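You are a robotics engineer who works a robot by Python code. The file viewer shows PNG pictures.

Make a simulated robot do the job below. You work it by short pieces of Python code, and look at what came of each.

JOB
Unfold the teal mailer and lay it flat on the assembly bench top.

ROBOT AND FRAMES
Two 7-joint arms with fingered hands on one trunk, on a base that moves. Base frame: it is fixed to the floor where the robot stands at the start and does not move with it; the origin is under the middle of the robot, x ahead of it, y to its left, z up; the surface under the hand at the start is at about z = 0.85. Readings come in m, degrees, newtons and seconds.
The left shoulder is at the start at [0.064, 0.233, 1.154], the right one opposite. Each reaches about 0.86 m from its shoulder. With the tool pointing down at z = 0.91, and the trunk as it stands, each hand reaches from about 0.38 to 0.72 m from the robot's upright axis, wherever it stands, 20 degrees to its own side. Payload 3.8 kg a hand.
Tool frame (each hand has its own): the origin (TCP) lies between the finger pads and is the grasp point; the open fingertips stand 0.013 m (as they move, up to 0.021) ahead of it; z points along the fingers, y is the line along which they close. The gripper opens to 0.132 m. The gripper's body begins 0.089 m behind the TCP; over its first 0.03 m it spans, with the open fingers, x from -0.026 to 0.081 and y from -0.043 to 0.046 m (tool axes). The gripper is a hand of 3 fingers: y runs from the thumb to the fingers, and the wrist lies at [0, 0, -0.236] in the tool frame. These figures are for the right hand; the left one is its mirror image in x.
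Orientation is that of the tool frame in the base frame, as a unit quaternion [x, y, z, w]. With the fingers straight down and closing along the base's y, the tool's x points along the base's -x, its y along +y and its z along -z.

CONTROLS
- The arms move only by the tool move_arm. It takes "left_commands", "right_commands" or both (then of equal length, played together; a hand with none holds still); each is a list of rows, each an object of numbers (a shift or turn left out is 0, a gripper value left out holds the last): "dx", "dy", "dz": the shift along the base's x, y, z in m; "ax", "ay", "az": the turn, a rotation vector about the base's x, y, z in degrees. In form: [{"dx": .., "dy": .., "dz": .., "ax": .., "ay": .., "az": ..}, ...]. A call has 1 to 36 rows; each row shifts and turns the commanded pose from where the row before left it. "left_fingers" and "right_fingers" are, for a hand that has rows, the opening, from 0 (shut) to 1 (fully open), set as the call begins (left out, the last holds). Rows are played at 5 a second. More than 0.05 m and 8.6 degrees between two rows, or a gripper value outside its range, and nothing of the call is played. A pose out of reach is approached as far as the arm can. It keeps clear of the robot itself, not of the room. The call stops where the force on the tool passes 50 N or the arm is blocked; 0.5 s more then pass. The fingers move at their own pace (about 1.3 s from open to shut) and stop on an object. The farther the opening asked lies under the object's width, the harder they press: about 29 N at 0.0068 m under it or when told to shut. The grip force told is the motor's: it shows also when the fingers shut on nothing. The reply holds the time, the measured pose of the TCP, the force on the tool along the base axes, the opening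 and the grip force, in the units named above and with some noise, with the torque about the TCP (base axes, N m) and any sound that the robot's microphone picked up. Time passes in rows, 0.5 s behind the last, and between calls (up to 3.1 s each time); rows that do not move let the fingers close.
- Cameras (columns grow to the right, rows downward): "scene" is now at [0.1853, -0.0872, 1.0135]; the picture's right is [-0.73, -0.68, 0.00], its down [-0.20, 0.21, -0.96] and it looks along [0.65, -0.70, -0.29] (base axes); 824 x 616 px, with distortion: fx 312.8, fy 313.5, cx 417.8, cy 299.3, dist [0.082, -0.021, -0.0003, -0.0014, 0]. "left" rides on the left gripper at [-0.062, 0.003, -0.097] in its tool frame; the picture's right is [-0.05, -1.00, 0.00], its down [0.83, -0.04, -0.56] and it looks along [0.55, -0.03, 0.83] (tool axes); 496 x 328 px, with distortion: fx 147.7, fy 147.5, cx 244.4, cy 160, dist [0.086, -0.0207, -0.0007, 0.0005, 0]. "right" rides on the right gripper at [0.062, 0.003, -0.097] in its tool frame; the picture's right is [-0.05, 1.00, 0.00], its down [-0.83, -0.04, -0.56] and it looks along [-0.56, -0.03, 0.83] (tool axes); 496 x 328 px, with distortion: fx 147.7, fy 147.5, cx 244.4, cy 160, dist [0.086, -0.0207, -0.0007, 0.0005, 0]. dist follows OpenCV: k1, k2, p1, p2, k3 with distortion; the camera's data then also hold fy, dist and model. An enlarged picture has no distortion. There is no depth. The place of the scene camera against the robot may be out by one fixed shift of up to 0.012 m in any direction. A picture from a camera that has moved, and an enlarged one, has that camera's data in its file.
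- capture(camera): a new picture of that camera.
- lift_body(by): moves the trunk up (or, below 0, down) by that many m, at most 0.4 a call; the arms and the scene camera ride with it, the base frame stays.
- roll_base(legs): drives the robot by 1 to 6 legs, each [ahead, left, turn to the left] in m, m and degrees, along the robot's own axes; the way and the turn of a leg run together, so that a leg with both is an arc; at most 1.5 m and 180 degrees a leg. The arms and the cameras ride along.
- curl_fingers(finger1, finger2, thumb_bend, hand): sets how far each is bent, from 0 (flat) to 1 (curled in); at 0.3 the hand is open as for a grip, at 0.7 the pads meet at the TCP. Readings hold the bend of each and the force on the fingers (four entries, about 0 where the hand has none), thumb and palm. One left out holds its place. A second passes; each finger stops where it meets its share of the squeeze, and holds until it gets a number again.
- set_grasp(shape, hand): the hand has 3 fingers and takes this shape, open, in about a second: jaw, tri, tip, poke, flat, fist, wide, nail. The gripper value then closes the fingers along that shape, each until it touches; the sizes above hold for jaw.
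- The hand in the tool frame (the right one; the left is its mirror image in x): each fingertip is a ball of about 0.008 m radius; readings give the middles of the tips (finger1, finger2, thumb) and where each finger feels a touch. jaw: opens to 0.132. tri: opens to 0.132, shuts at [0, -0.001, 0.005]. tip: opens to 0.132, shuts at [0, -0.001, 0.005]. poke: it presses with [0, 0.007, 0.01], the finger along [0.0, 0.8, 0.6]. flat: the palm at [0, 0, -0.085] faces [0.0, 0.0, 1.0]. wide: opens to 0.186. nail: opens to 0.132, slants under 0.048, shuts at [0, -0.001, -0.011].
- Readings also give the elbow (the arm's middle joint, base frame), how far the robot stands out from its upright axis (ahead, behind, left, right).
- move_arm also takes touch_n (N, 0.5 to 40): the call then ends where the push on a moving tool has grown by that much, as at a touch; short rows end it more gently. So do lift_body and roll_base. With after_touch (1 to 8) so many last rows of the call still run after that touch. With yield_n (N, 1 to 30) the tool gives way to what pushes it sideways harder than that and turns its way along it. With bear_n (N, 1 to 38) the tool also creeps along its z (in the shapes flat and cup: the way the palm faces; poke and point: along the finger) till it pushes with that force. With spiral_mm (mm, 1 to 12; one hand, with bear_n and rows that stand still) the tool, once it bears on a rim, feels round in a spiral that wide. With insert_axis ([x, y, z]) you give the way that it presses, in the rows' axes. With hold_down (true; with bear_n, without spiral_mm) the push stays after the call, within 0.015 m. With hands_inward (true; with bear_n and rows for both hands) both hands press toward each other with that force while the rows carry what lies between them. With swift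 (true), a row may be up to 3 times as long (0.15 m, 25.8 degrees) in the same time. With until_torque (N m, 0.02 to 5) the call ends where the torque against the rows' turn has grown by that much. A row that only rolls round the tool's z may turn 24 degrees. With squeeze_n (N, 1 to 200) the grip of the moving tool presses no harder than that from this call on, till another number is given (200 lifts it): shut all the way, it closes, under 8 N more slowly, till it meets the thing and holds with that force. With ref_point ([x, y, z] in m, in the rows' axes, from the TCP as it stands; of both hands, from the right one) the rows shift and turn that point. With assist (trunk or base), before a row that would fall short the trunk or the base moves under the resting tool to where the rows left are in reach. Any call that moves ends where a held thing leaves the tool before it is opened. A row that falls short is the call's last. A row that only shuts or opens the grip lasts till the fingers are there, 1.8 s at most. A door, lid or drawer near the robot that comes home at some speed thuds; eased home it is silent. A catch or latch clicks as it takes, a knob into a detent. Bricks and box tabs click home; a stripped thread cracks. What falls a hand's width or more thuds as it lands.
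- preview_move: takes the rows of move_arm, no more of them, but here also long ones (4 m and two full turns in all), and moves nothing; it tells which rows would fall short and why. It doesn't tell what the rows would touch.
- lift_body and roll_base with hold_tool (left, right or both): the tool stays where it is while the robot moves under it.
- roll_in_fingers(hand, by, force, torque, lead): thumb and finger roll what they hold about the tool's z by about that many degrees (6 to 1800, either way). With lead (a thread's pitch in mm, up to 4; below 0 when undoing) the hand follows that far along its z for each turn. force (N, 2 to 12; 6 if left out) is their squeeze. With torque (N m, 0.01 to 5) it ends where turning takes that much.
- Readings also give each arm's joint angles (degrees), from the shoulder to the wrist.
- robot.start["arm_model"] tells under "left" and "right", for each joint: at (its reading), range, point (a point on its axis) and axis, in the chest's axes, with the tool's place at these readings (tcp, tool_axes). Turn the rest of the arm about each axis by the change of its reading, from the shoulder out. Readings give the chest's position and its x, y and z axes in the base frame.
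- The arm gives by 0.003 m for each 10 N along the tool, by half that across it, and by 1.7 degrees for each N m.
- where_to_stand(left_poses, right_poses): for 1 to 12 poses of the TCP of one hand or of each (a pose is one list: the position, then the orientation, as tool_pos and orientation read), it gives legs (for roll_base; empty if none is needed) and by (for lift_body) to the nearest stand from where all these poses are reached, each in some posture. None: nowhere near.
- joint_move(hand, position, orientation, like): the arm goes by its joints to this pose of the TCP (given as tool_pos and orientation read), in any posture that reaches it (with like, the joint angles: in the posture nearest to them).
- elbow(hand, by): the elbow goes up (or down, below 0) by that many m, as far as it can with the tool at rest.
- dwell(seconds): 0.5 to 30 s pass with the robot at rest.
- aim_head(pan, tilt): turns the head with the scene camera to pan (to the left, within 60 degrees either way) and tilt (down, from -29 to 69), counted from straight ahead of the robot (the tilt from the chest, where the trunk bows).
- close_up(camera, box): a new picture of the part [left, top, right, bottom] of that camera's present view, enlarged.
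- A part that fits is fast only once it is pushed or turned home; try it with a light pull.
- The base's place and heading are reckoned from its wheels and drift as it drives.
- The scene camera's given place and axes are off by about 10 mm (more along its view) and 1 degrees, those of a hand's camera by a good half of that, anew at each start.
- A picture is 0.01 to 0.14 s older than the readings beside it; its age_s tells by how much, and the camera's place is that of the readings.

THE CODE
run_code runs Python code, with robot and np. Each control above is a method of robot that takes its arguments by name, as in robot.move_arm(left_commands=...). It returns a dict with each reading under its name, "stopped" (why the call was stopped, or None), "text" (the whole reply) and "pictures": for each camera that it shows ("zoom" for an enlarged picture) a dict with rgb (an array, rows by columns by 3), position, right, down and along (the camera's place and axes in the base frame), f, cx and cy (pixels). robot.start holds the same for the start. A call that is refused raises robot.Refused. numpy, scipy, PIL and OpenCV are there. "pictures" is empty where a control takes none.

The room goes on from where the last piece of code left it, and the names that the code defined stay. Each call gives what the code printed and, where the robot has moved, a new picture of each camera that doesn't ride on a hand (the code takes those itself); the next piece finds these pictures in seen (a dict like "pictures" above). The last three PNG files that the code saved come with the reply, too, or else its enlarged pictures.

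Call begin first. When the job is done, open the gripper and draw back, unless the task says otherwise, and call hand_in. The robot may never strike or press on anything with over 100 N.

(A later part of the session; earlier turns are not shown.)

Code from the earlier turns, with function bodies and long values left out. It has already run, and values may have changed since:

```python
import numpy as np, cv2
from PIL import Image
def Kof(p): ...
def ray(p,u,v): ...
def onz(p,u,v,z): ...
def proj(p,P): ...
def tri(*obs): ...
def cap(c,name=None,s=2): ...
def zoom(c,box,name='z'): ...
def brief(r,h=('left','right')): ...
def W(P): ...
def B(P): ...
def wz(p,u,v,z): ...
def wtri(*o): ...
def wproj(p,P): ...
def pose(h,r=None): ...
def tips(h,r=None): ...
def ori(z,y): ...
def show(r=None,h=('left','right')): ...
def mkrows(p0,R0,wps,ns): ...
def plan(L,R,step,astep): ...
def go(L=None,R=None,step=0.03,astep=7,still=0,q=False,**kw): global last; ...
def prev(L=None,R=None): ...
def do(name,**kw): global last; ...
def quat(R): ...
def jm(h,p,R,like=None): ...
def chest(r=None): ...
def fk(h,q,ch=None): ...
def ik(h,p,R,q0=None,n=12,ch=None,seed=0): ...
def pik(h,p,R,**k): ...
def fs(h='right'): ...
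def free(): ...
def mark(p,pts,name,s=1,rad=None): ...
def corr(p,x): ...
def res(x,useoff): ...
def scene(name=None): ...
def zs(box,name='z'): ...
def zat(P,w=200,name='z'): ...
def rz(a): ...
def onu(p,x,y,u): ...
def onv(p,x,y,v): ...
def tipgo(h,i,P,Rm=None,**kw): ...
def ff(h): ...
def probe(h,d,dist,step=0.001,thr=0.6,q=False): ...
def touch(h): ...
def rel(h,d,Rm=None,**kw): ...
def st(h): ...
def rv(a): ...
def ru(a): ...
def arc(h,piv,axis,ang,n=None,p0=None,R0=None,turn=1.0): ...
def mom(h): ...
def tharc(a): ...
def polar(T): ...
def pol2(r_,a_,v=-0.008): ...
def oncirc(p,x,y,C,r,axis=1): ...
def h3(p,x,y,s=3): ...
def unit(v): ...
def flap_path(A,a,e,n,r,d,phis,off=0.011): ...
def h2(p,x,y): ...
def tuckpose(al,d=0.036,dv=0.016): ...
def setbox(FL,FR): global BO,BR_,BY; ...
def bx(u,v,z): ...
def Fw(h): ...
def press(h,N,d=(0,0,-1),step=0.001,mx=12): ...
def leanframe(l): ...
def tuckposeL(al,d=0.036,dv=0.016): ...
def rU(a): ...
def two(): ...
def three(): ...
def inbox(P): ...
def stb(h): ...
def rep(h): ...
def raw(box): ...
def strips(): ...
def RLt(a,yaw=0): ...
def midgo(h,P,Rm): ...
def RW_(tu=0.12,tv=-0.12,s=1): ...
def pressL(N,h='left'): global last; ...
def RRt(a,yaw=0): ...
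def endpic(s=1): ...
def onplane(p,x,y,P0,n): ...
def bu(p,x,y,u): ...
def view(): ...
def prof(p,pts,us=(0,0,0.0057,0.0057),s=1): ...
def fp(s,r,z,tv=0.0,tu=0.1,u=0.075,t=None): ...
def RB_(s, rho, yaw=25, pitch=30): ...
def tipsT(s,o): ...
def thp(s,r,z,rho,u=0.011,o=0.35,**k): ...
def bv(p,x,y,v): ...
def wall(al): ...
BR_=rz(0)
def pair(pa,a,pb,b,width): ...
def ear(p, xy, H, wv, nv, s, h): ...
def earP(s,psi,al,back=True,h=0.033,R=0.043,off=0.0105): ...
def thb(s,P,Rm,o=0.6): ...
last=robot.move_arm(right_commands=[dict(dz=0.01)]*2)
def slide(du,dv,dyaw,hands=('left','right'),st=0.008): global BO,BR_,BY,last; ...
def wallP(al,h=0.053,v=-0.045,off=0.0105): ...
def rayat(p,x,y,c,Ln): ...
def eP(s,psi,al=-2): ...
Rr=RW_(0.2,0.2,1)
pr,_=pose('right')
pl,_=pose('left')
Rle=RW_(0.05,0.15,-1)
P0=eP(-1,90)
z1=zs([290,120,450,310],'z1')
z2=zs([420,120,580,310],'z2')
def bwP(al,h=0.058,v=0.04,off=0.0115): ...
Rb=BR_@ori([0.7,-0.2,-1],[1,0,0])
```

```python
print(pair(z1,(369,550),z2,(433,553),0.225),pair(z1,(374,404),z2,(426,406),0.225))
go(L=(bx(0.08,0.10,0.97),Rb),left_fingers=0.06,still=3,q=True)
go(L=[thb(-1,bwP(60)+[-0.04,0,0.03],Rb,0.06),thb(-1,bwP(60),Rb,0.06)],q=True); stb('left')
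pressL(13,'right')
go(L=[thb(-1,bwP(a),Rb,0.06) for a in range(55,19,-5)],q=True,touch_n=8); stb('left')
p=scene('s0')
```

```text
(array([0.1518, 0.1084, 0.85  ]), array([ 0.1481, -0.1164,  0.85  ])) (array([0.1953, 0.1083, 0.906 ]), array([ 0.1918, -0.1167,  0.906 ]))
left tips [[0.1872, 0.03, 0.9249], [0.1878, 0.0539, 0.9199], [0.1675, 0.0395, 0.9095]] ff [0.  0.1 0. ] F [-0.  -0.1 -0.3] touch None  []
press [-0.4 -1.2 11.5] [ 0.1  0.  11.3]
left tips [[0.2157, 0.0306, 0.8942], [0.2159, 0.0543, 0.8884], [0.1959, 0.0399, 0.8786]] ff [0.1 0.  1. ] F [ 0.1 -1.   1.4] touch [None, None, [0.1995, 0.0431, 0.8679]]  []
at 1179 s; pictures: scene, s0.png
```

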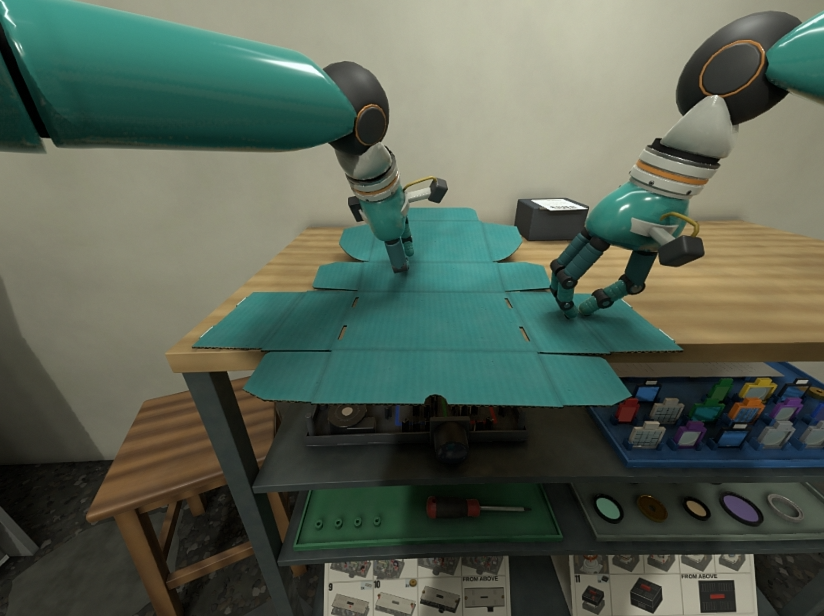

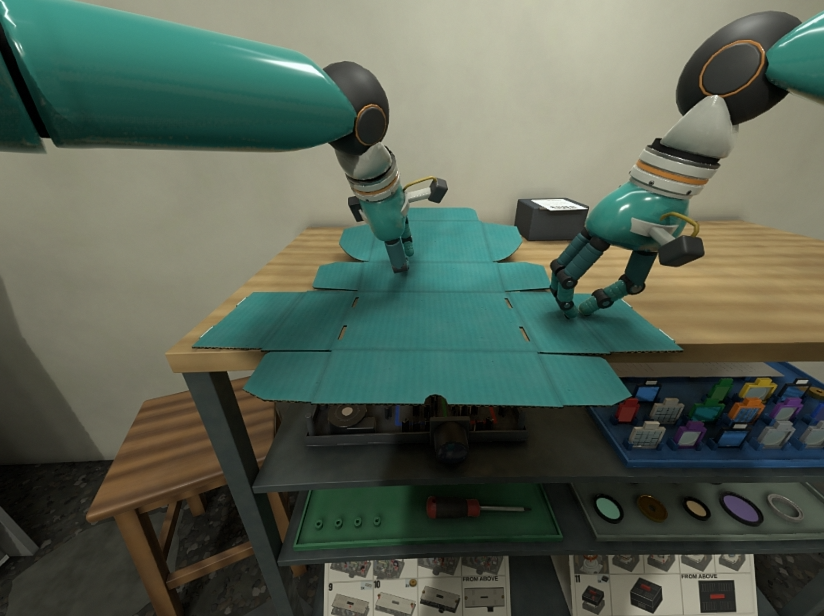

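```python
go(L=[thb(-1,bwP(a,h=0.062),Rb,0.06) for a in range(16,-3,-2)],q=True,touch_n=8); stb('left')
pressL(12,'left'); stb('left')
do('dwell',seconds=2)
z1=zs([290,190,450,310],'z1')
rel('left',[-0.01,0,0.03],step=0.005,q=True)
rel('left',[-0.05,0.12,0.07],q=True)
z2=zs([290,190,450,310],'z2'); z3=zs([420,190,580,310],'z3')
```

```text
left tips [[0.2282, 0.0299, 0.8772], [0.2286, 0.0537, 0.8716], [0.2089, 0.0396, 0.8626]] ff [0.1 0.  3.3] F [-1.3  0.6  3.5] touch [None, None, [0.2132, 0.0426, 0.8533]]  []
press [-2.9  1.5 10.8] [ 0.  0. 11.]
left tips [[0.2293, 0.0291, 0.8788], [0.2297, 0.0529, 0.8733], [0.2093, 0.0385, 0.8645]] ff [ 0.  0. 11.] F [-2.9  1.5 10.8] touch [None, None, [0.214, 0.0421, 0.8523]]  []
at 1192 s; pictures: scene, z1.png, z2.png, z3.png
```

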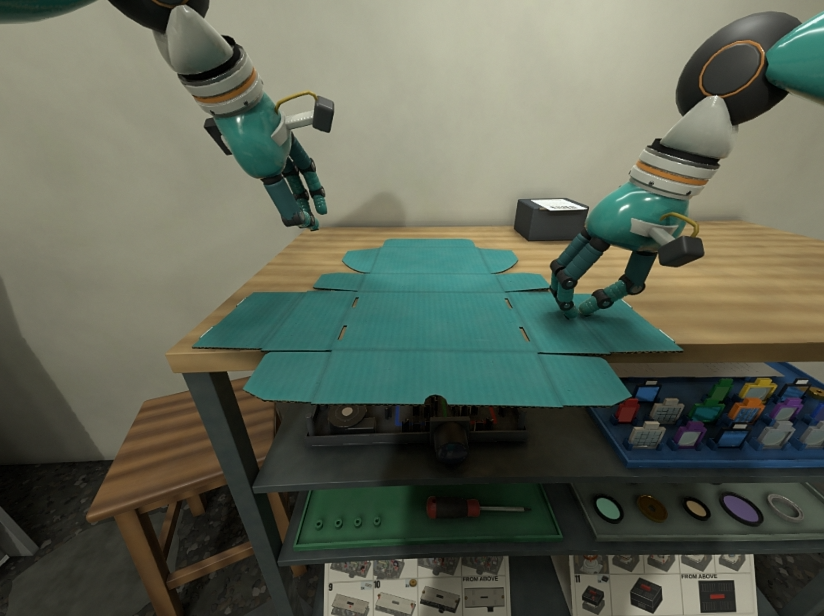

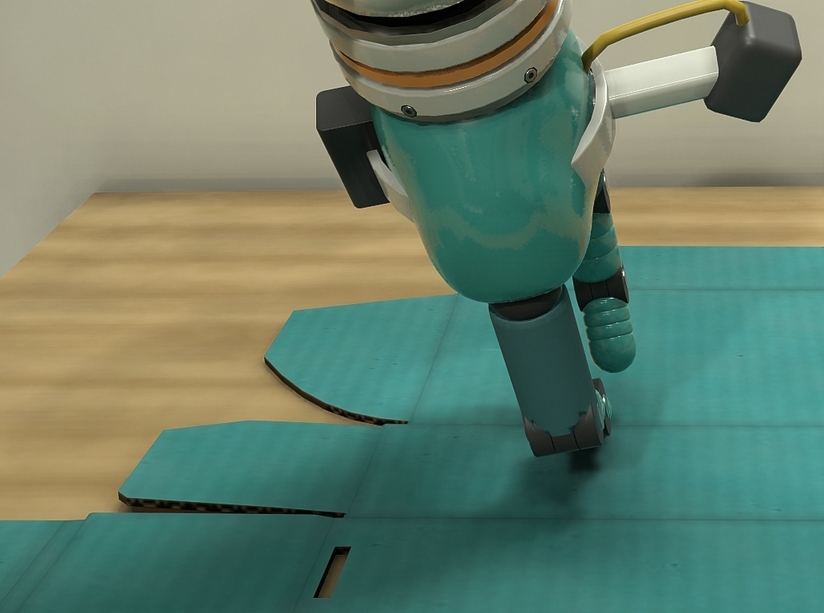

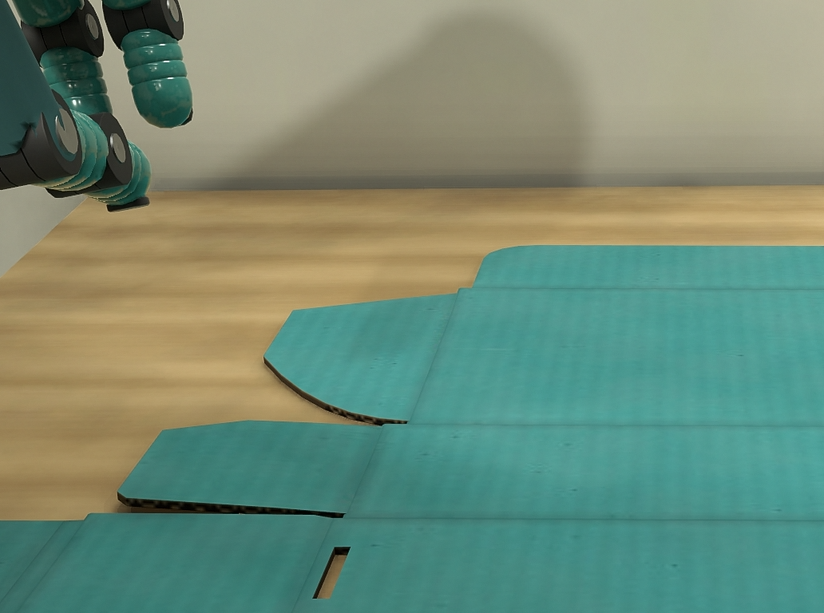

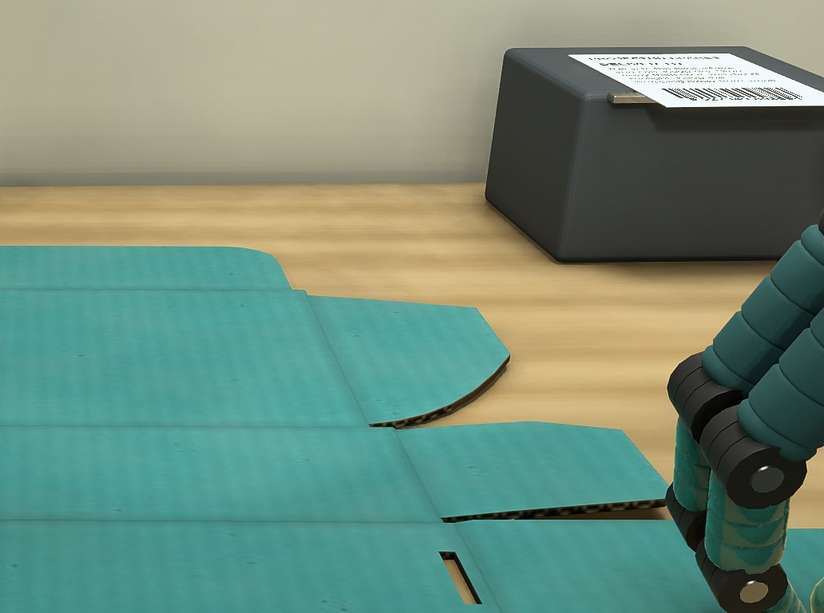

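```python
for nm,zz,x,y,z in [('tuck L',z2,525,245.5,.853),('tuck R',z3,225,246.5,.853),('benchback L',z2,525,188.5,.85),('benchback R',z3,225,185,.85),('bench BL corner',z2,95,192,.85),('printer FL',z3,559,262,.85),('printer BL',z3,486,198,.85),('dustR tip',z3,510,355,.855),('dustR far',z3,477,308,.855),('lidfar R',z3,304,290,.853),('lidfar L',z2,459,289,.853),('backcrease L',z2,345,517,.853),('backcrease R',z3,444,522,.853)]:
    print(nm,wz(zz,x,y,z).round(4))
z4=zs([160,280,340,420],'z4'); z5=zs([530,280,710,420],'z5')
```

```text
tuck L [0.7852 0.0573 0.853 ]
tuck R [ 0.7828 -0.1014  0.853 ]
benchback L [0.8926 0.0642 0.85  ]
benchback R [ 0.8985 -0.1171  0.85  ]
bench BL corner [0.8877 0.2777 0.85  ]
printer FL [ 0.7686 -0.2451  0.85  ]
printer BL [ 0.8729 -0.2423  0.85  ]
dustR tip [ 0.6412 -0.1859  0.855 ]
dustR far [ 0.6933 -0.1881  0.855 ]
lidfar R [ 0.7221 -0.1255  0.853 ]
lidfar L [0.7248 0.0804 0.853 ]
backcrease L [0.5142 0.0929 0.853 ]
backcrease R [ 0.5092 -0.1285  0.853 ]
at 1192 s; pictures: z4.png, z5.png
```

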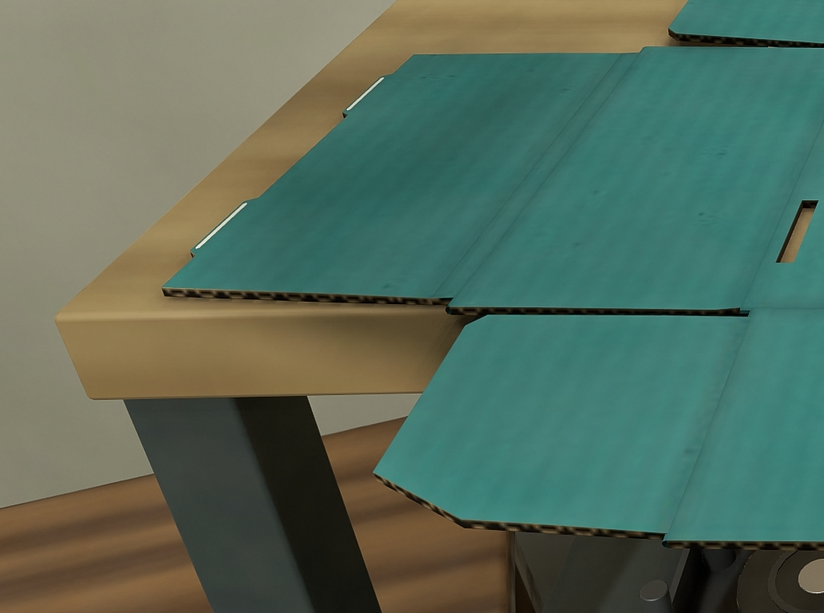

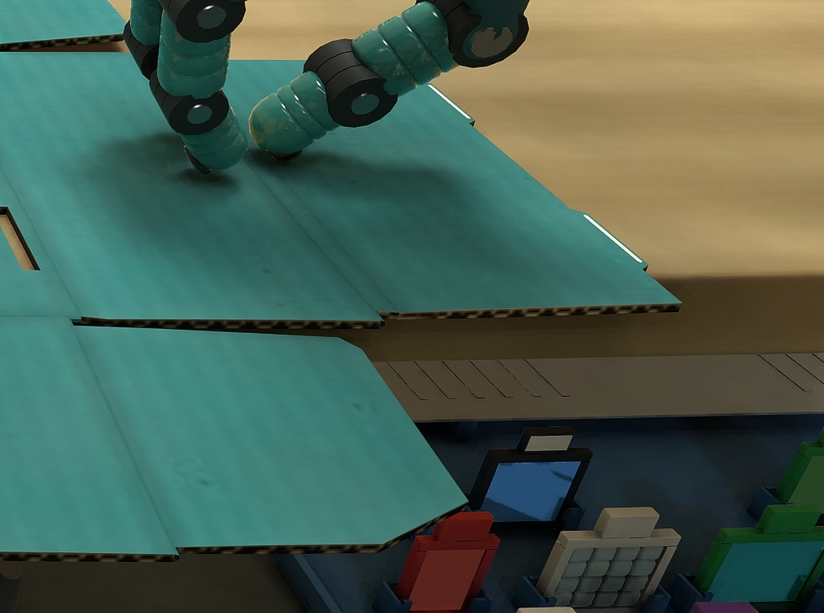

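```python
pr,_=pose('right')
go(R=[(pr+[0,0,0.02],None),(pr+[-0.05,-0.02,0.11],None)],q=True)
print([l for l in last['text'].split('\n') if 'stand' in l or 'ahead' in l or 'out' in l])
p=scene('s0')
z1=zs([280,330,440,430],'z1'); z2=zs([470,330,630,430],'z2')
for yaw in (25,40):
  for sg in (1,-1):
    Rp=ori([np.cos(np.radians(yaw)),np.sin(np.radians(yaw)),0],[0,0,sg])
    Pp=np.array([0.306,-0.05,0.852])
    print(yaw,sg); prev(R=[(np.array([0.25,-0.12,0.93]),Rp),(Pp-[0.05,0.03,0],Rp),(Pp,Rp),(Pp+[0.05,-0.01,0.003],Rp)])
```

```text
["right joints allow a turn about the tool's z of: [210.0, -130.0]", 'stands out: [0.675, 0.28, 0.472, 0.542]']
25 1
every row is in reach
right fingertips at the last pose, as now bent (base frame): [[0.203, -0.422, 0.868], [0.203, -0.446, 0.868], [0.202, -0.434, 0.842]]
25 -1
every row is in reach
right fingertips at the last pose, as now bent (base frame): [[0.204, -0.446, 0.844], [0.203, -0.422, 0.844], [0.202, -0.434, 0.87]]
40 1
every row is in reach
right fingertips at the last pose, as now bent (base frame): [[0.2, -0.421, 0.868], [0.206, -0.444, 0.868], [0.202, -0.433, 0.842]]
40 -1
every row is in reach
right fingertips at the last pose, as now bent (base frame): [[0.206, -0.444, 0.844], [0.199, -0.421, 0.844], [0.201, -0.433, 0.87]]
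at 1193 s; pictures: scene, s0.png, z1.png, z2.png
```

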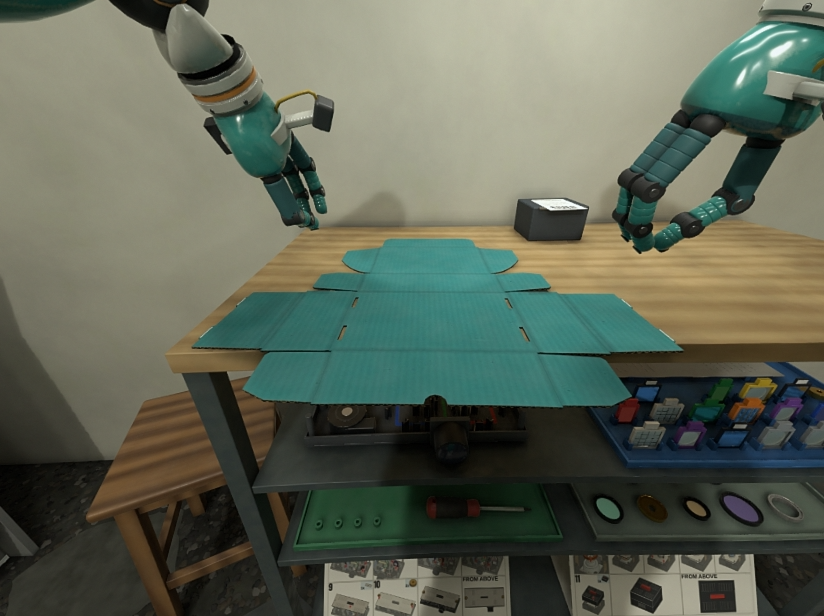

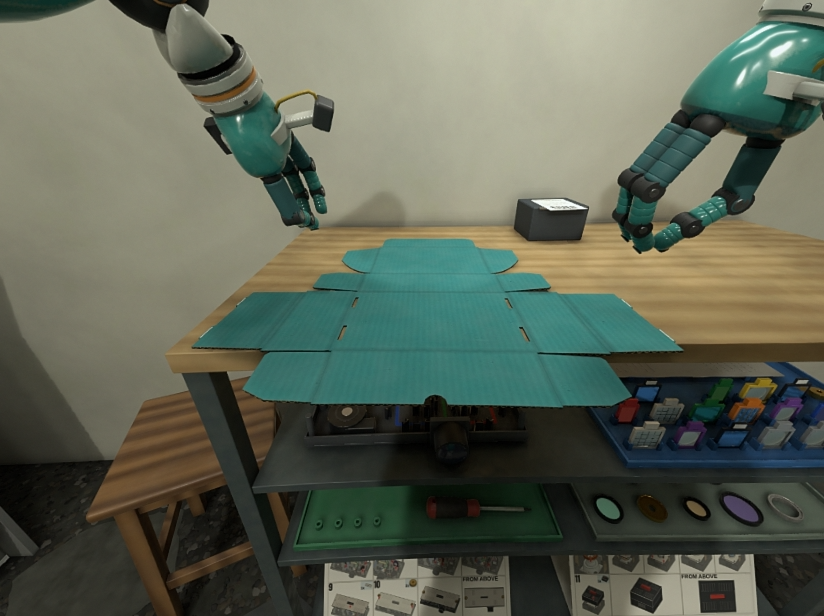

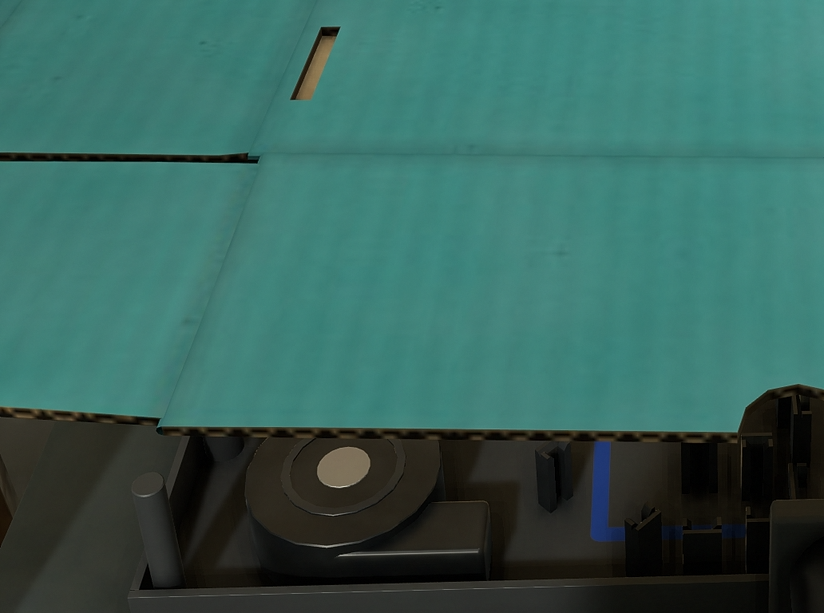

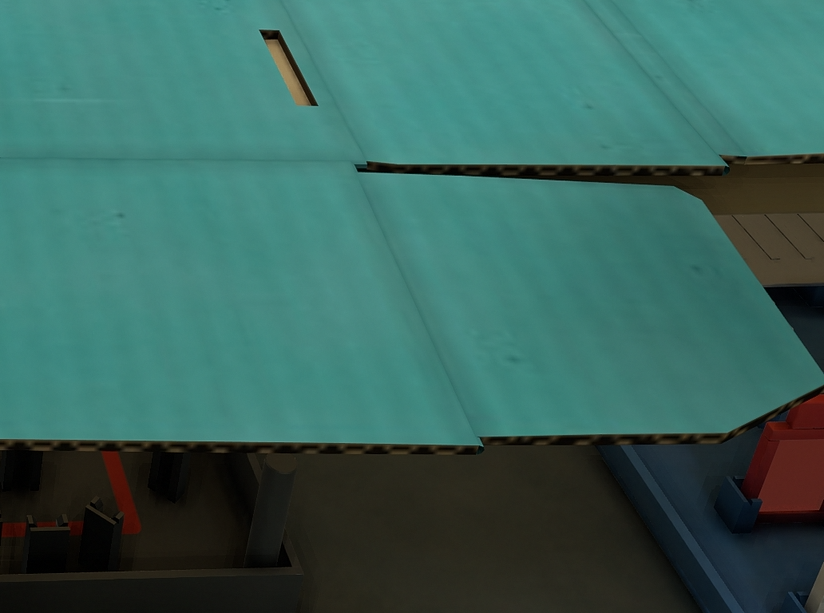

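```python
a=wz(z1,259,156,.853);b=wz(z2,357,164,.853);print(a,b,wz(z1,160,427,.852),wz(z2,483,445,.852)); setbox(np.r_[a[:2],.85],np.r_[b[:2],.85])
yaw=28
Rp=ori([np.cos(np.radians(yaw)),np.sin(np.radians(yaw)),0],[0,0,1])
Pp=np.r_[bx(-0.074+0.013,-0.045,0)[:2],0.851]
go(R=[(np.array([0.26,-0.14,0.96]),Rp)],right_fingers=0.3,q=True); show(h=['right'])
go(R=[(Pp-0.06*Rp[:,2]+[0,0,0.03],Rp),(Pp-0.05*Rp[:,2],Rp)],q=True,touch_n=6); stb('right')
cap('right','cr');None
```

```text
[0.3684 0.0977 0.853 ] [ 0.3634 -0.1259  0.853 ] [0.2938 0.0972 0.852 ] [ 0.289  -0.1213  0.852 ]
box [ 0.3659 -0.0141  0.85  ] -1.3 0.2237
t=1196.6 stop=None
 right: p=[ 0.2605 -0.1377  0.9605] z=[0.88 0.47 0.01] y=[-0.01 -0.    1.  ] F=[ 0.7  0.3 -0.1] w=0.0387 ff=[0.0, 0.0, 0.1, 0.1, 0.1, 0.0] q=[-13, 30, -20, 137, 4, -16, 17]
  # right joints allow a turn about the tool's z of: [150.0, -280.0]
right tips [[-0.1067, -0.0554, 0.8788], [-0.095, -0.0764, 0.8792], [-0.1016, -0.0665, 0.8225]] ff [0. 0. 0.] F [-0.4 -0.4  0.1] touch None  []
at 1202 s; pictures: scene, cr.png
```

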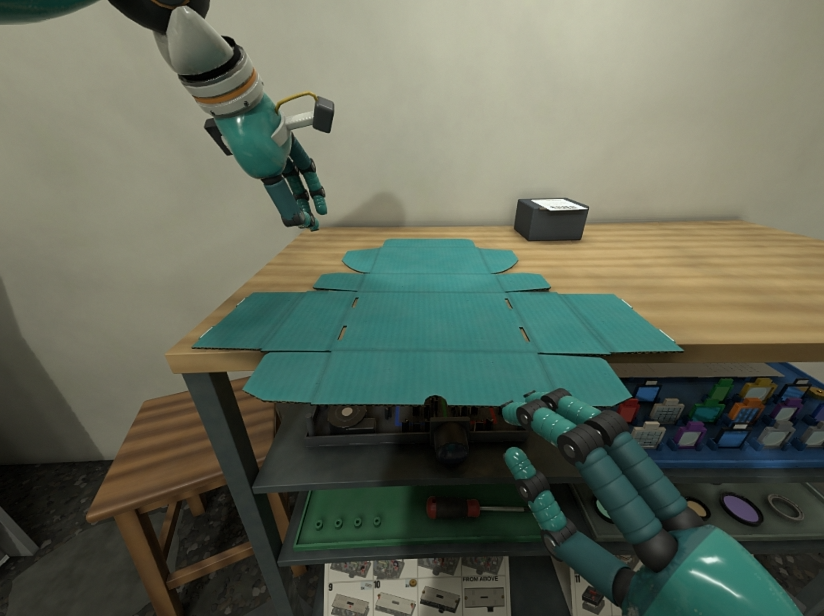

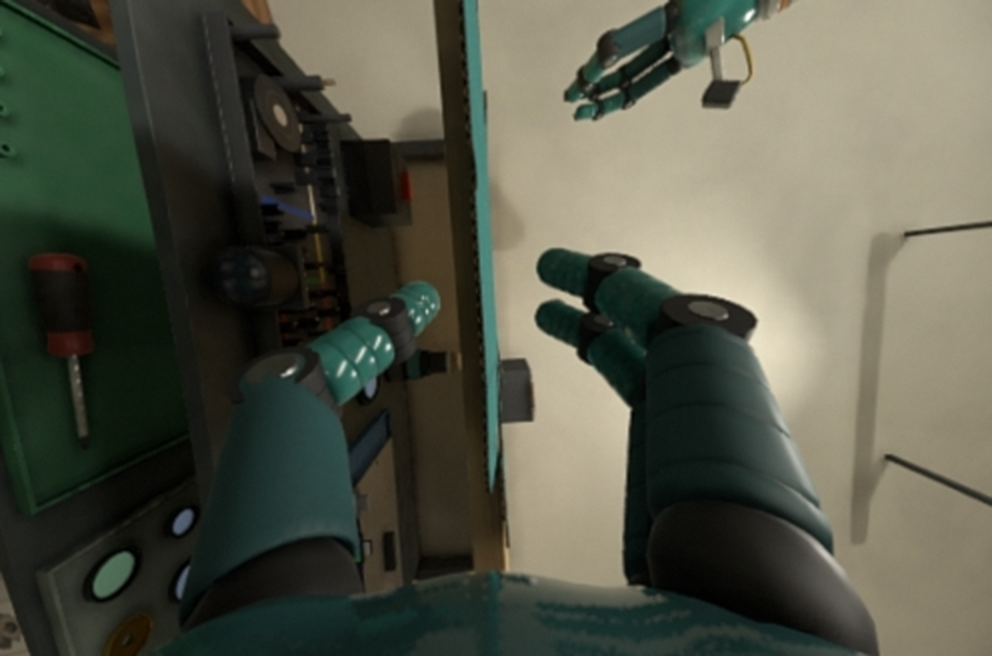

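```python
pc=zoom('right',[170,60,320,260],'z1')
im=Image.open('z1.png').rotate(90,expand=True); im.save('z1r.png'); print(pc['rgb'].shape,W(pc['position']))
for z in (0.845,0.85,0.855):
    print(z,wproj(pc,np.array([bx(-0.074,-0.045,z),bx(-0.074,-0.11,z),bx(-0.074,0.02,z),bx(0.01,0.0,z)])).round(0).tolist())
```

```text
(324, 496, 3) [ 0.1433 -0.0721  0.8528]
0.845 [[238.0, 113.0], [244.0, 221.0], [232.0, -2.0], [241.0, 74.0]]
0.85 [[246.0, 113.0], [252.0, 221.0], [241.0, -3.0], [246.0, 74.0]]
0.855 [[255.0, 112.0], [260.0, 220.0], [250.0, -3.0], [252.0, 74.0]]
at 1202 s; pictures: z1.png, z1r.png
```

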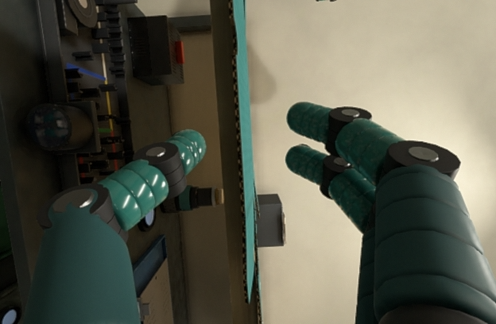

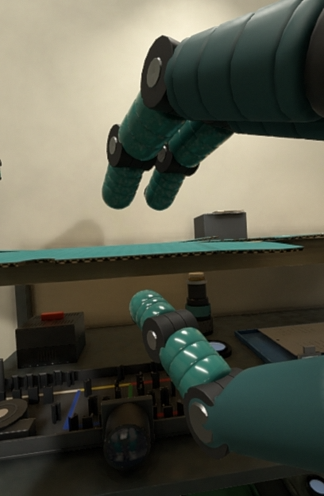

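```python
Pp[2]=0.848
go(R=(Pp,Rp),step=0.012,q=True,touch_n=4); stb('right')
go(R=(None,None),right_fingers=0.0,squeeze_n=10,still=6,q=True); stb('right')
last=robot.move_arm(right_commands=[dict(dz=0.003)]*3+[dict(dz=0.)]*2); stb('right')
slide(0.02,-0.008,1.4,hands=('right',),st=0.005)
p=scene('s0');cap('right','cr');None
```

```text
right tips [[-0.0609, -0.0317, 0.8757], [-0.0494, -0.0528, 0.8763], [-0.0564, -0.0436, 0.8196]] ff [0. 0. 0.] F [ 0.2 -1.5 -0.7] touch None  []
right tips [[-0.0602, -0.0313, 0.8543], [-0.0499, -0.0538, 0.8549], [-0.0568, -0.0441, 0.8389]] ff [5.7 3.4 8.8] F [-0.1 -0.2  0.1] touch [[-0.0605, -0.0328, 0.8475], [-0.05, -0.054, 0.8492], [-0.0572, -0.0442, 0.8448]]  []
right tips [[-0.0615, -0.0324, 0.8633], [-0.0513, -0.0549, 0.8639], [-0.0581, -0.0452, 0.8479]] ff [5.8 3.2 9.1] F [ 0.2 -0.4 -0.1] touch [[-0.0609, -0.0338, 0.8567], [-0.0507, -0.0546, 0.8581], [-0.0574, -0.0446, 0.8539]]  []
right tips [[-0.0606, -0.0299, 0.8628], [-0.0505, -0.0524, 0.8632], [-0.0573, -0.0426, 0.8473]] ff [5.9 3.  9.2] F [-1.  -1.1  0.4] touch [[-0.0601, -0.0312, 0.8562], [-0.0499, -0.0519, 0.8585], [-0.0564, -0.042, 0.8541]]  []
at 1210 s; pictures: scene, s0.png, cr.png
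```

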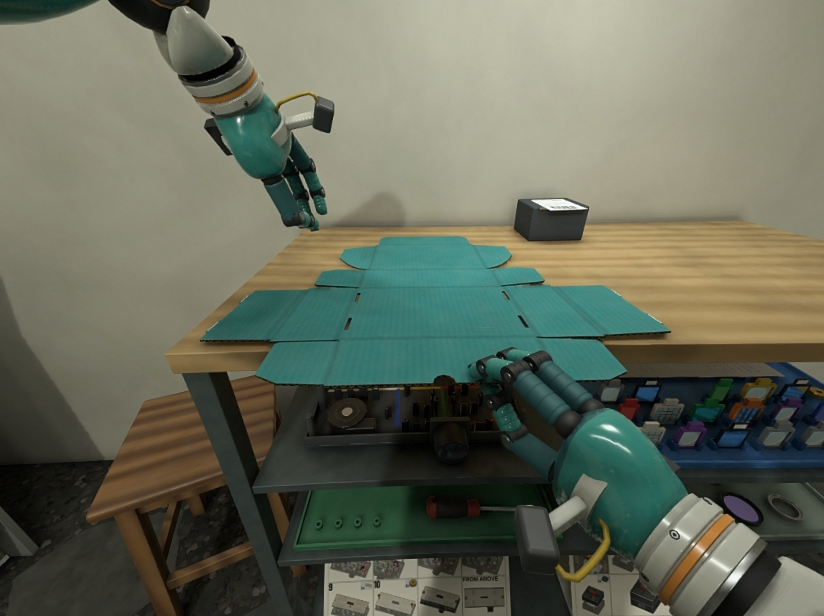

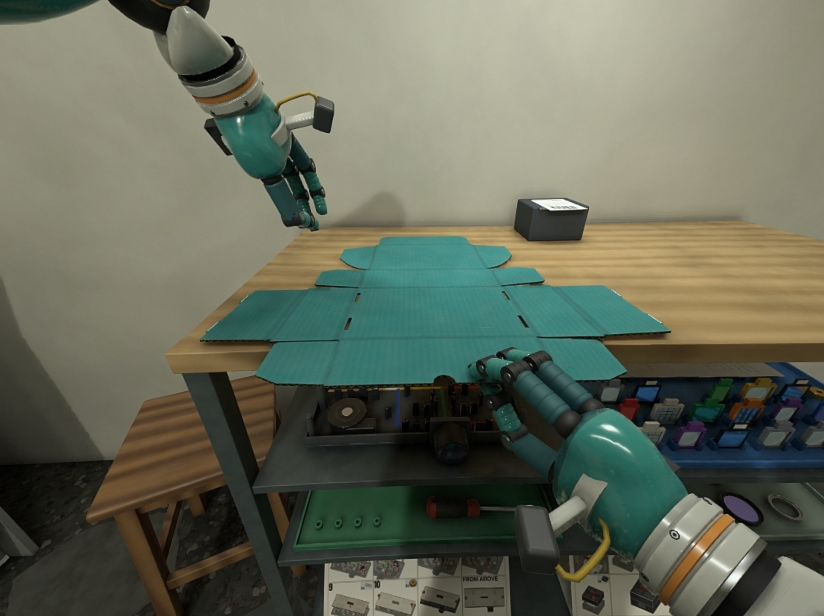

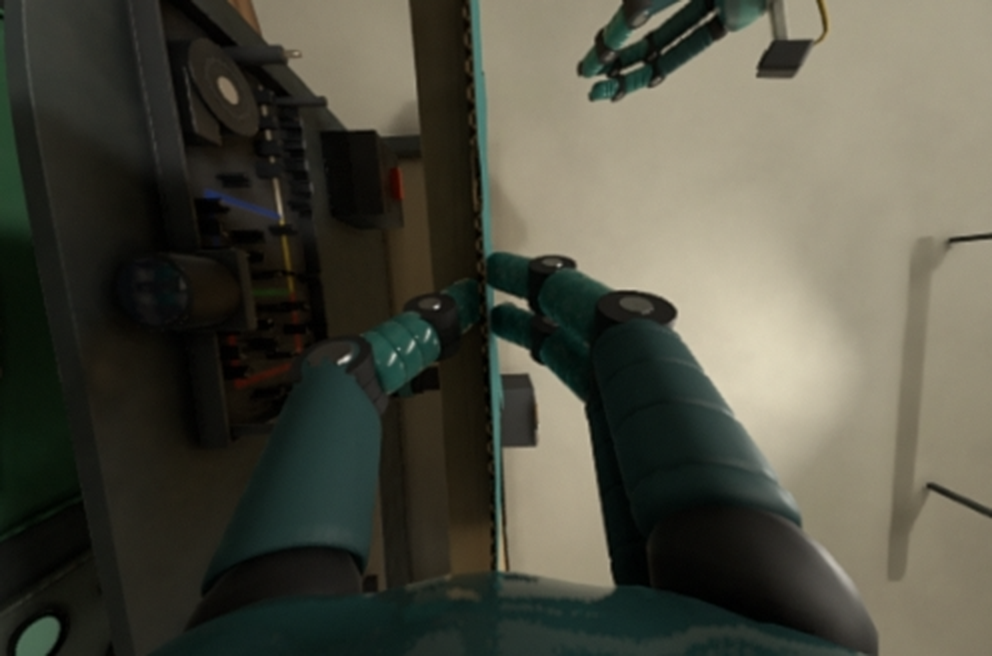

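```python
slide(0.026,-0.012,0.3,hands=('right',),st=0.005)
p=scene('s0')
z1=zs([200,270,380,400],'z1'); z2=zs([490,270,670,400],'z2'); z3=zs([340,205,540,285],'z3')
```

```text
right tips [[-0.0616, -0.0316, 0.8635], [-0.0513, -0.0541, 0.8639], [-0.0582, -0.0443, 0.848]] ff [6.1 2.8 9.1] F [ 0.2 -0.   0.1] touch [[-0.0613, -0.0326, 0.8567], [-0.0511, -0.0536, 0.8584], [-0.0578, -0.0438, 0.8551]]  []
at 1212 s; pictures: scene, z1.png, z2.png, z3.png
```

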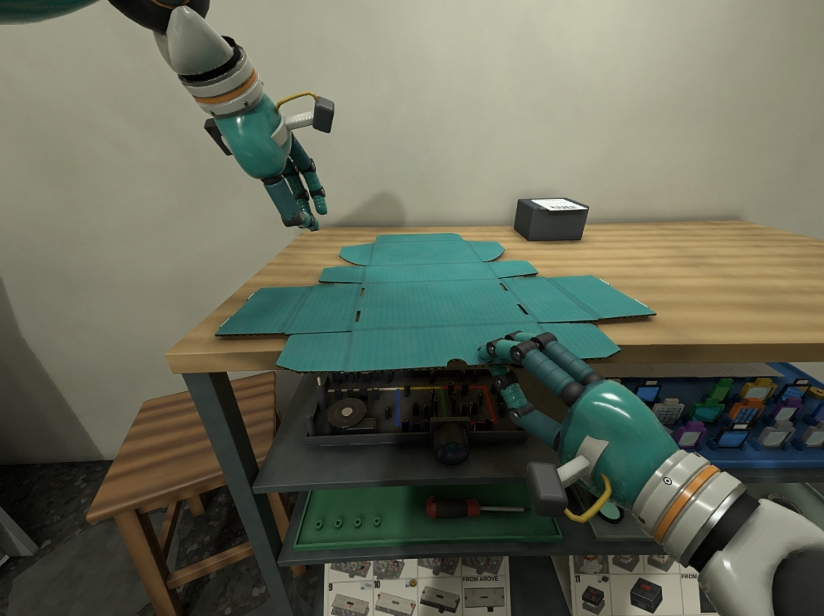

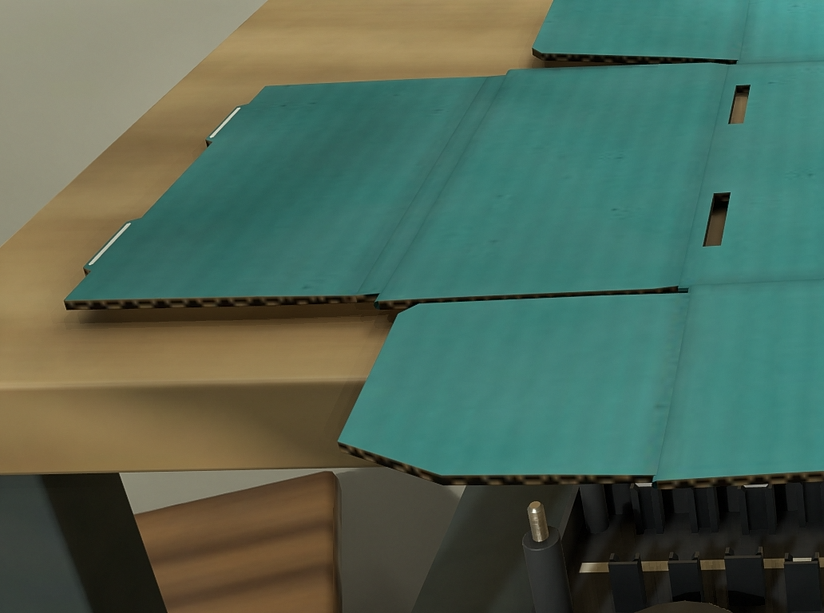

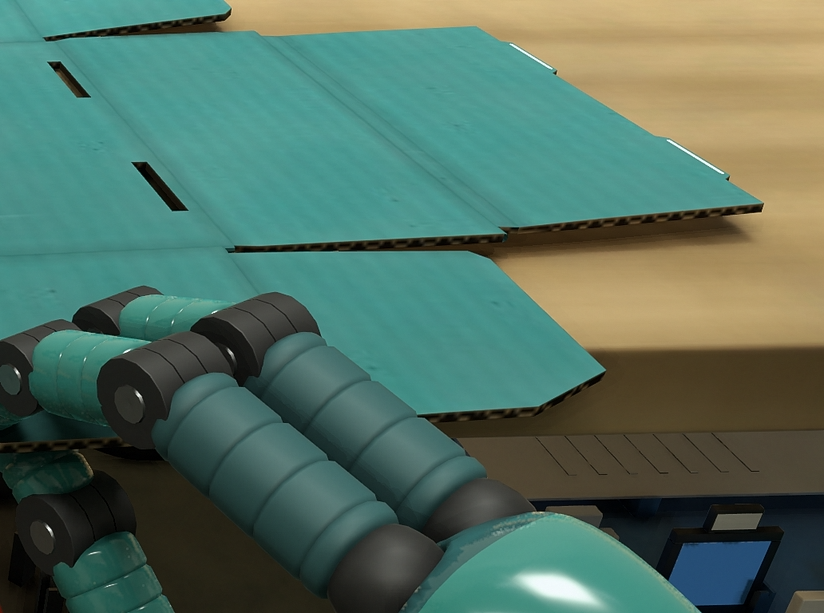

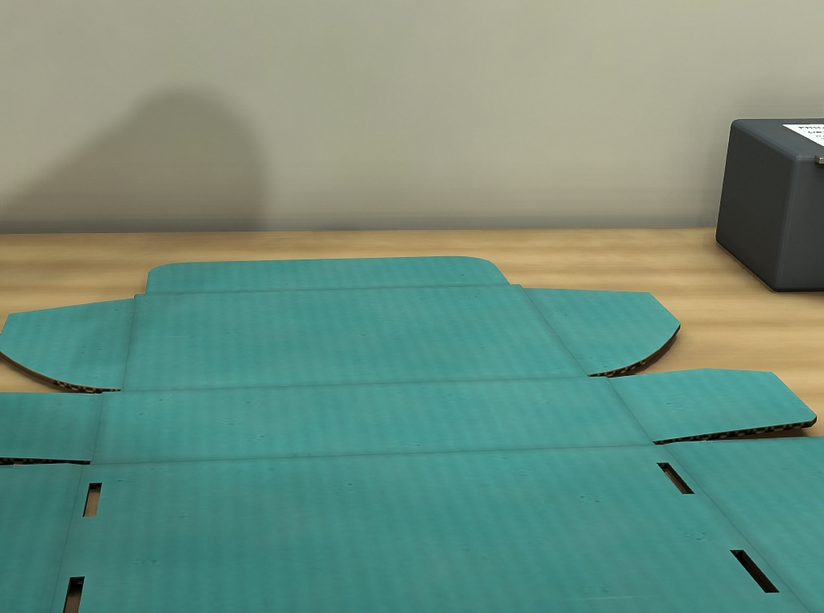

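```python
last=robot.move_arm(right_commands=[dict(dz=-0.002)]*2+[dict(dz=0.)]*2); stb('right')
go(R=(None,None),right_fingers=0.25,still=6,q=True); stb('right')
pr,_=pose('right'); go(R=(pr-0.05*Rp[:,2],None),step=0.015,q=True)
p=scene('s0')
z1=zs([200,270,380,400],'z1'); z2=zs([490,270,670,400],'z2'); z3=zs([340,205,540,285],'z3')
```

```text
right tips [[-0.0623, -0.0318, 0.8588], [-0.0521, -0.0543, 0.8592], [-0.0589, -0.0445, 0.8433]] ff [5.9 3.1 9.1] F [-0.1 -0.1 -0.2] touch [[-0.062, -0.0332, 0.8521], [-0.0516, -0.053, 0.8524], [-0.0581, -0.0433, 0.8503]]  []
right tips [[-0.0621, -0.0324, 0.8773], [-0.0516, -0.0537, 0.877], [-0.0579, -0.0439, 0.8273]] ff [0. 0. 0.] F [-0.2 -0.  -0.1] touch None  []
at 1216 s; pictures: scene, z1.png, z2.png, z3.png
```

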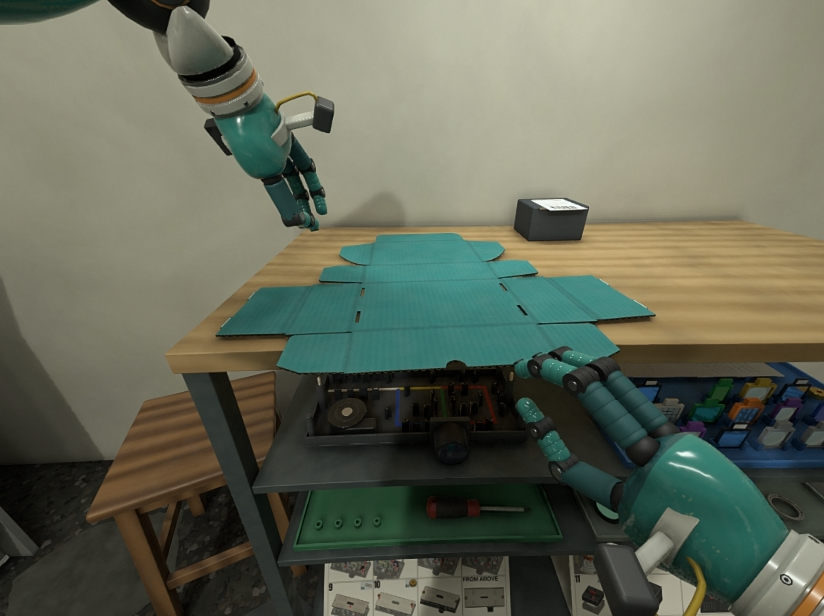

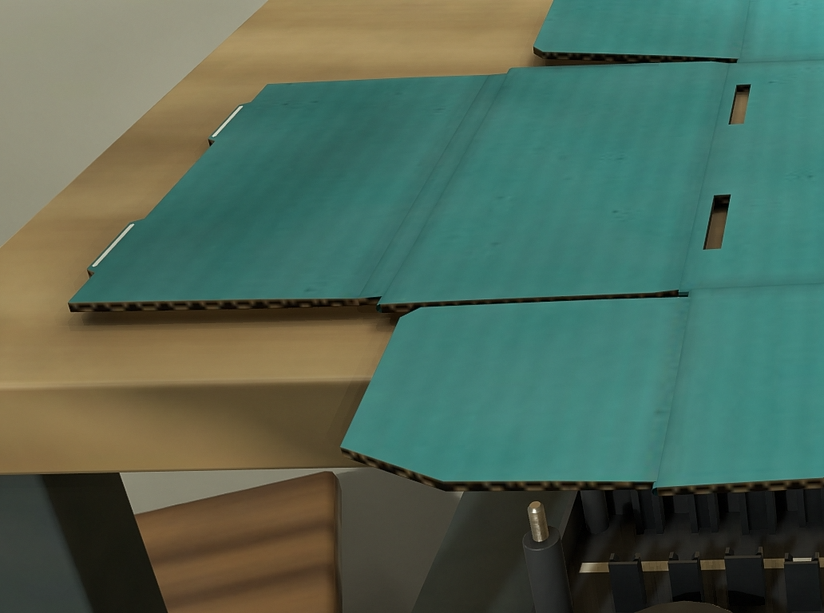

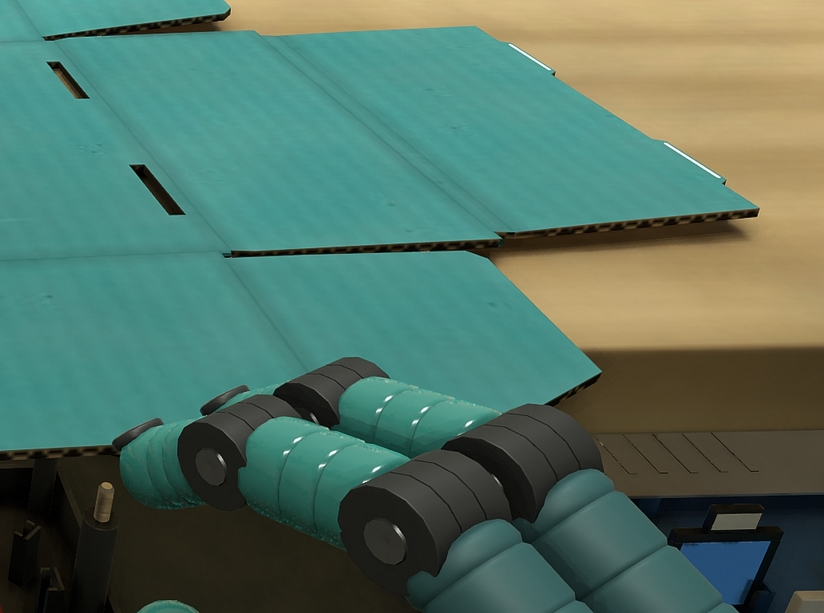

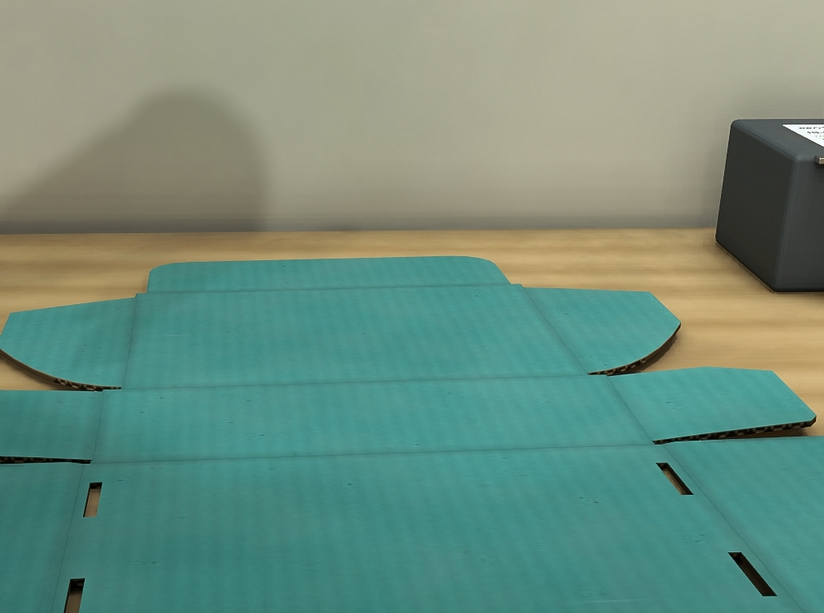

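```python
for nm,zz,x,y,z in [('tuck L',z3,175,263,.853),('tuck R',z3,460,256,.853),('benchback L',z3,175,232,.85),('benchback R',z3,460,229,.85),('lidfar L',z3,136,293,.853),('lidfar R',z3,521,284,.853),('back L',z3,91,462,.853),('back R',z3,653,443,.853),('front L',z1,688,292,.856),('front R',z2,224,255,.856),('edge L',z1,653,487,.853),('edge R',z2,0,450,.853),('flapL',z1,69,304,.856),('flapR',z2,758,209,.856),('dustR',z3,680,323,.855),('bench front L',z1,20,388,.85),('bench front L2',z1,350,380,.85),('bench front R',z2,620,348,.85),('bench front R2',z2,815,345,.85),('bench left',z1,0,246,.85),('bench left2',z1,268,0,.85)]:
    print(nm,wz(zz,x,y,z).round(4))
```

```text
tuck L [0.8158 0.0831 0.853 ]
tuck R [ 0.8287 -0.0807  0.853 ]
benchback L [0.8946 0.0904 0.85  ]
benchback R [ 0.9002 -0.0882  0.85  ]
lidfar L [0.7596 0.0986 0.853 ]
lidfar R [ 0.774  -0.1082  0.853 ]
back L [0.5451 0.0906 0.853 ]
back R [ 0.5613 -0.13    0.853 ]
front L [0.4009 0.0813 0.856 ]
front R [ 0.4165 -0.1427  0.856 ]
edge L [0.3319 0.0766 0.853 ]
edge R [ 0.3428 -0.0695  0.853 ]
flapL [0.3969 0.2329 0.856 ]
flapR [ 0.4387 -0.2966  0.856 ]
dustR [ 0.7022 -0.1761  0.855 ]
bench front L [0.371  0.2319 0.85  ]
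bench front L2 [0.3734 0.1562 0.85  ]
bench front R [ 0.3832 -0.2284  0.85  ]
bench front R2 [ 0.384  -0.2764  0.85  ]
bench left [0.4339 0.2733 0.85  ]
bench left2 [0.6076 0.2753 0.85  ]
at 1216 s; pictures: none, as the robot has not moved
```

```python
setbox(np.array([0.4009,0.0813,.85]),np.array([0.4165,-0.1427,.85]))
rel('right',[-0.0,-0.04,0.08],q=True)
do('roll_base',legs=[[-0.07,0,0]])
def RP(s,tilt=52,yaw=8):
    t=np.radians(tilt); return rz(1.5+s*yaw)@ori([np.sin(t),0,-np.cos(t)],[np.cos(t),0,np.sin(t)])
print(pose('left')[0],pose('right')[0])
PL=np.array([0.305,0.058,0.853]);PR=np.array([0.317,-0.125,0.853])
def fm(h,P,Rm,o=0.5): return (np.array(P)-Rm@np.array([0,0.008+0.066*o,0.005]),Rm)
prev(L=[fm('left',PL+[-0.02,0.04,0.12],RP(-1)),fm('left',PL,RP(-1)),fm('left',PL+[0.08,0,0.008],RP(-1))],R=[fm('right',PR+[-0.02,-0.04,0.10],RP(1)),fm('right',PR,RP(1)),fm('right',PR+[0.07,0,0.008],RP(1))])
```

```text
box [ 0.4087 -0.0307  0.85  ] 4.0 0.2245
[0.4559 0.1455 0.9675] [ 0.2376 -0.1427  0.9319]
every row is in reach
left fingertips at the last pose, as now bent (base frame): [[0.251, -0.34, 0.838], [0.263, -0.32, 0.838], [0.243, -0.322, 0.819]]
right fingertips at the last pose, as now bent (base frame): [[0.192, -0.495, 0.848], [0.185, -0.518, 0.849], [0.158, -0.499, 0.81]]
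at 1219 s; pictures: scene
```

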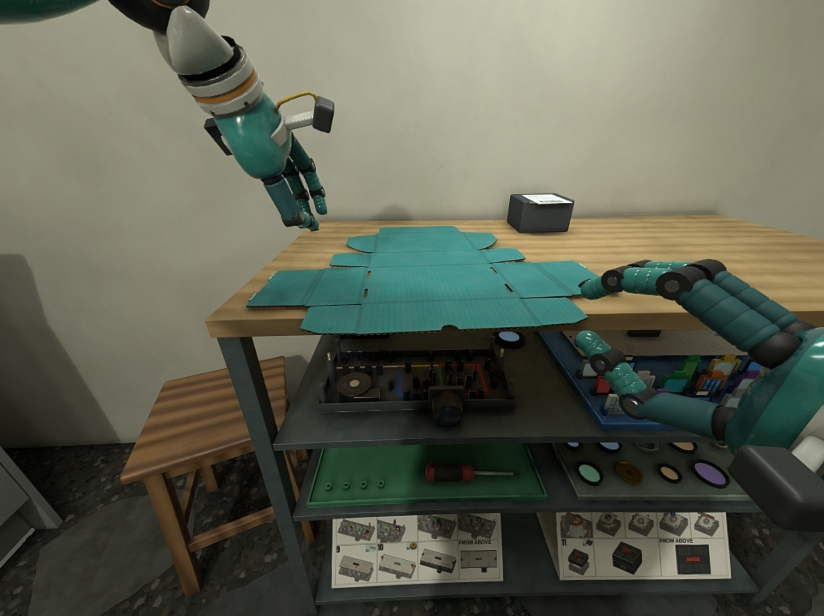

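```python
go(L=[fm('left',PL+[-0.02,0.05,0.14],RP(-1))],R=[fm('right',PR+[-0.03,-0.04,0.10],RP(1))],left_fingers=0.5,right_fingers=0.5,q=True)
go(L=[fm('left',PL+[-0.01,0,0.04],RP(-1)),fm('left',PL,RP(-1))],R=[fm('right',PR+[-0.01,0,0.04],RP(1)),fm('right',PR,RP(1))],q=True,touch_n=5)
print(tips('left').round(4),tips('right').round(4),last['stopped'])
cap('left','cl');cap('right','cr');None
```

```text
[[0.3036 0.0445 0.855 ]
 [0.3066 0.0682 0.8547]
 [0.2532 0.0618 0.7898]] [[ 0.3129 -0.1141  0.8563]
 [ 0.3165 -0.1378  0.8563]
 [ 0.265  -0.1344  0.7913]] None
at 1228 s; pictures: scene, cl.png, cr.png
```

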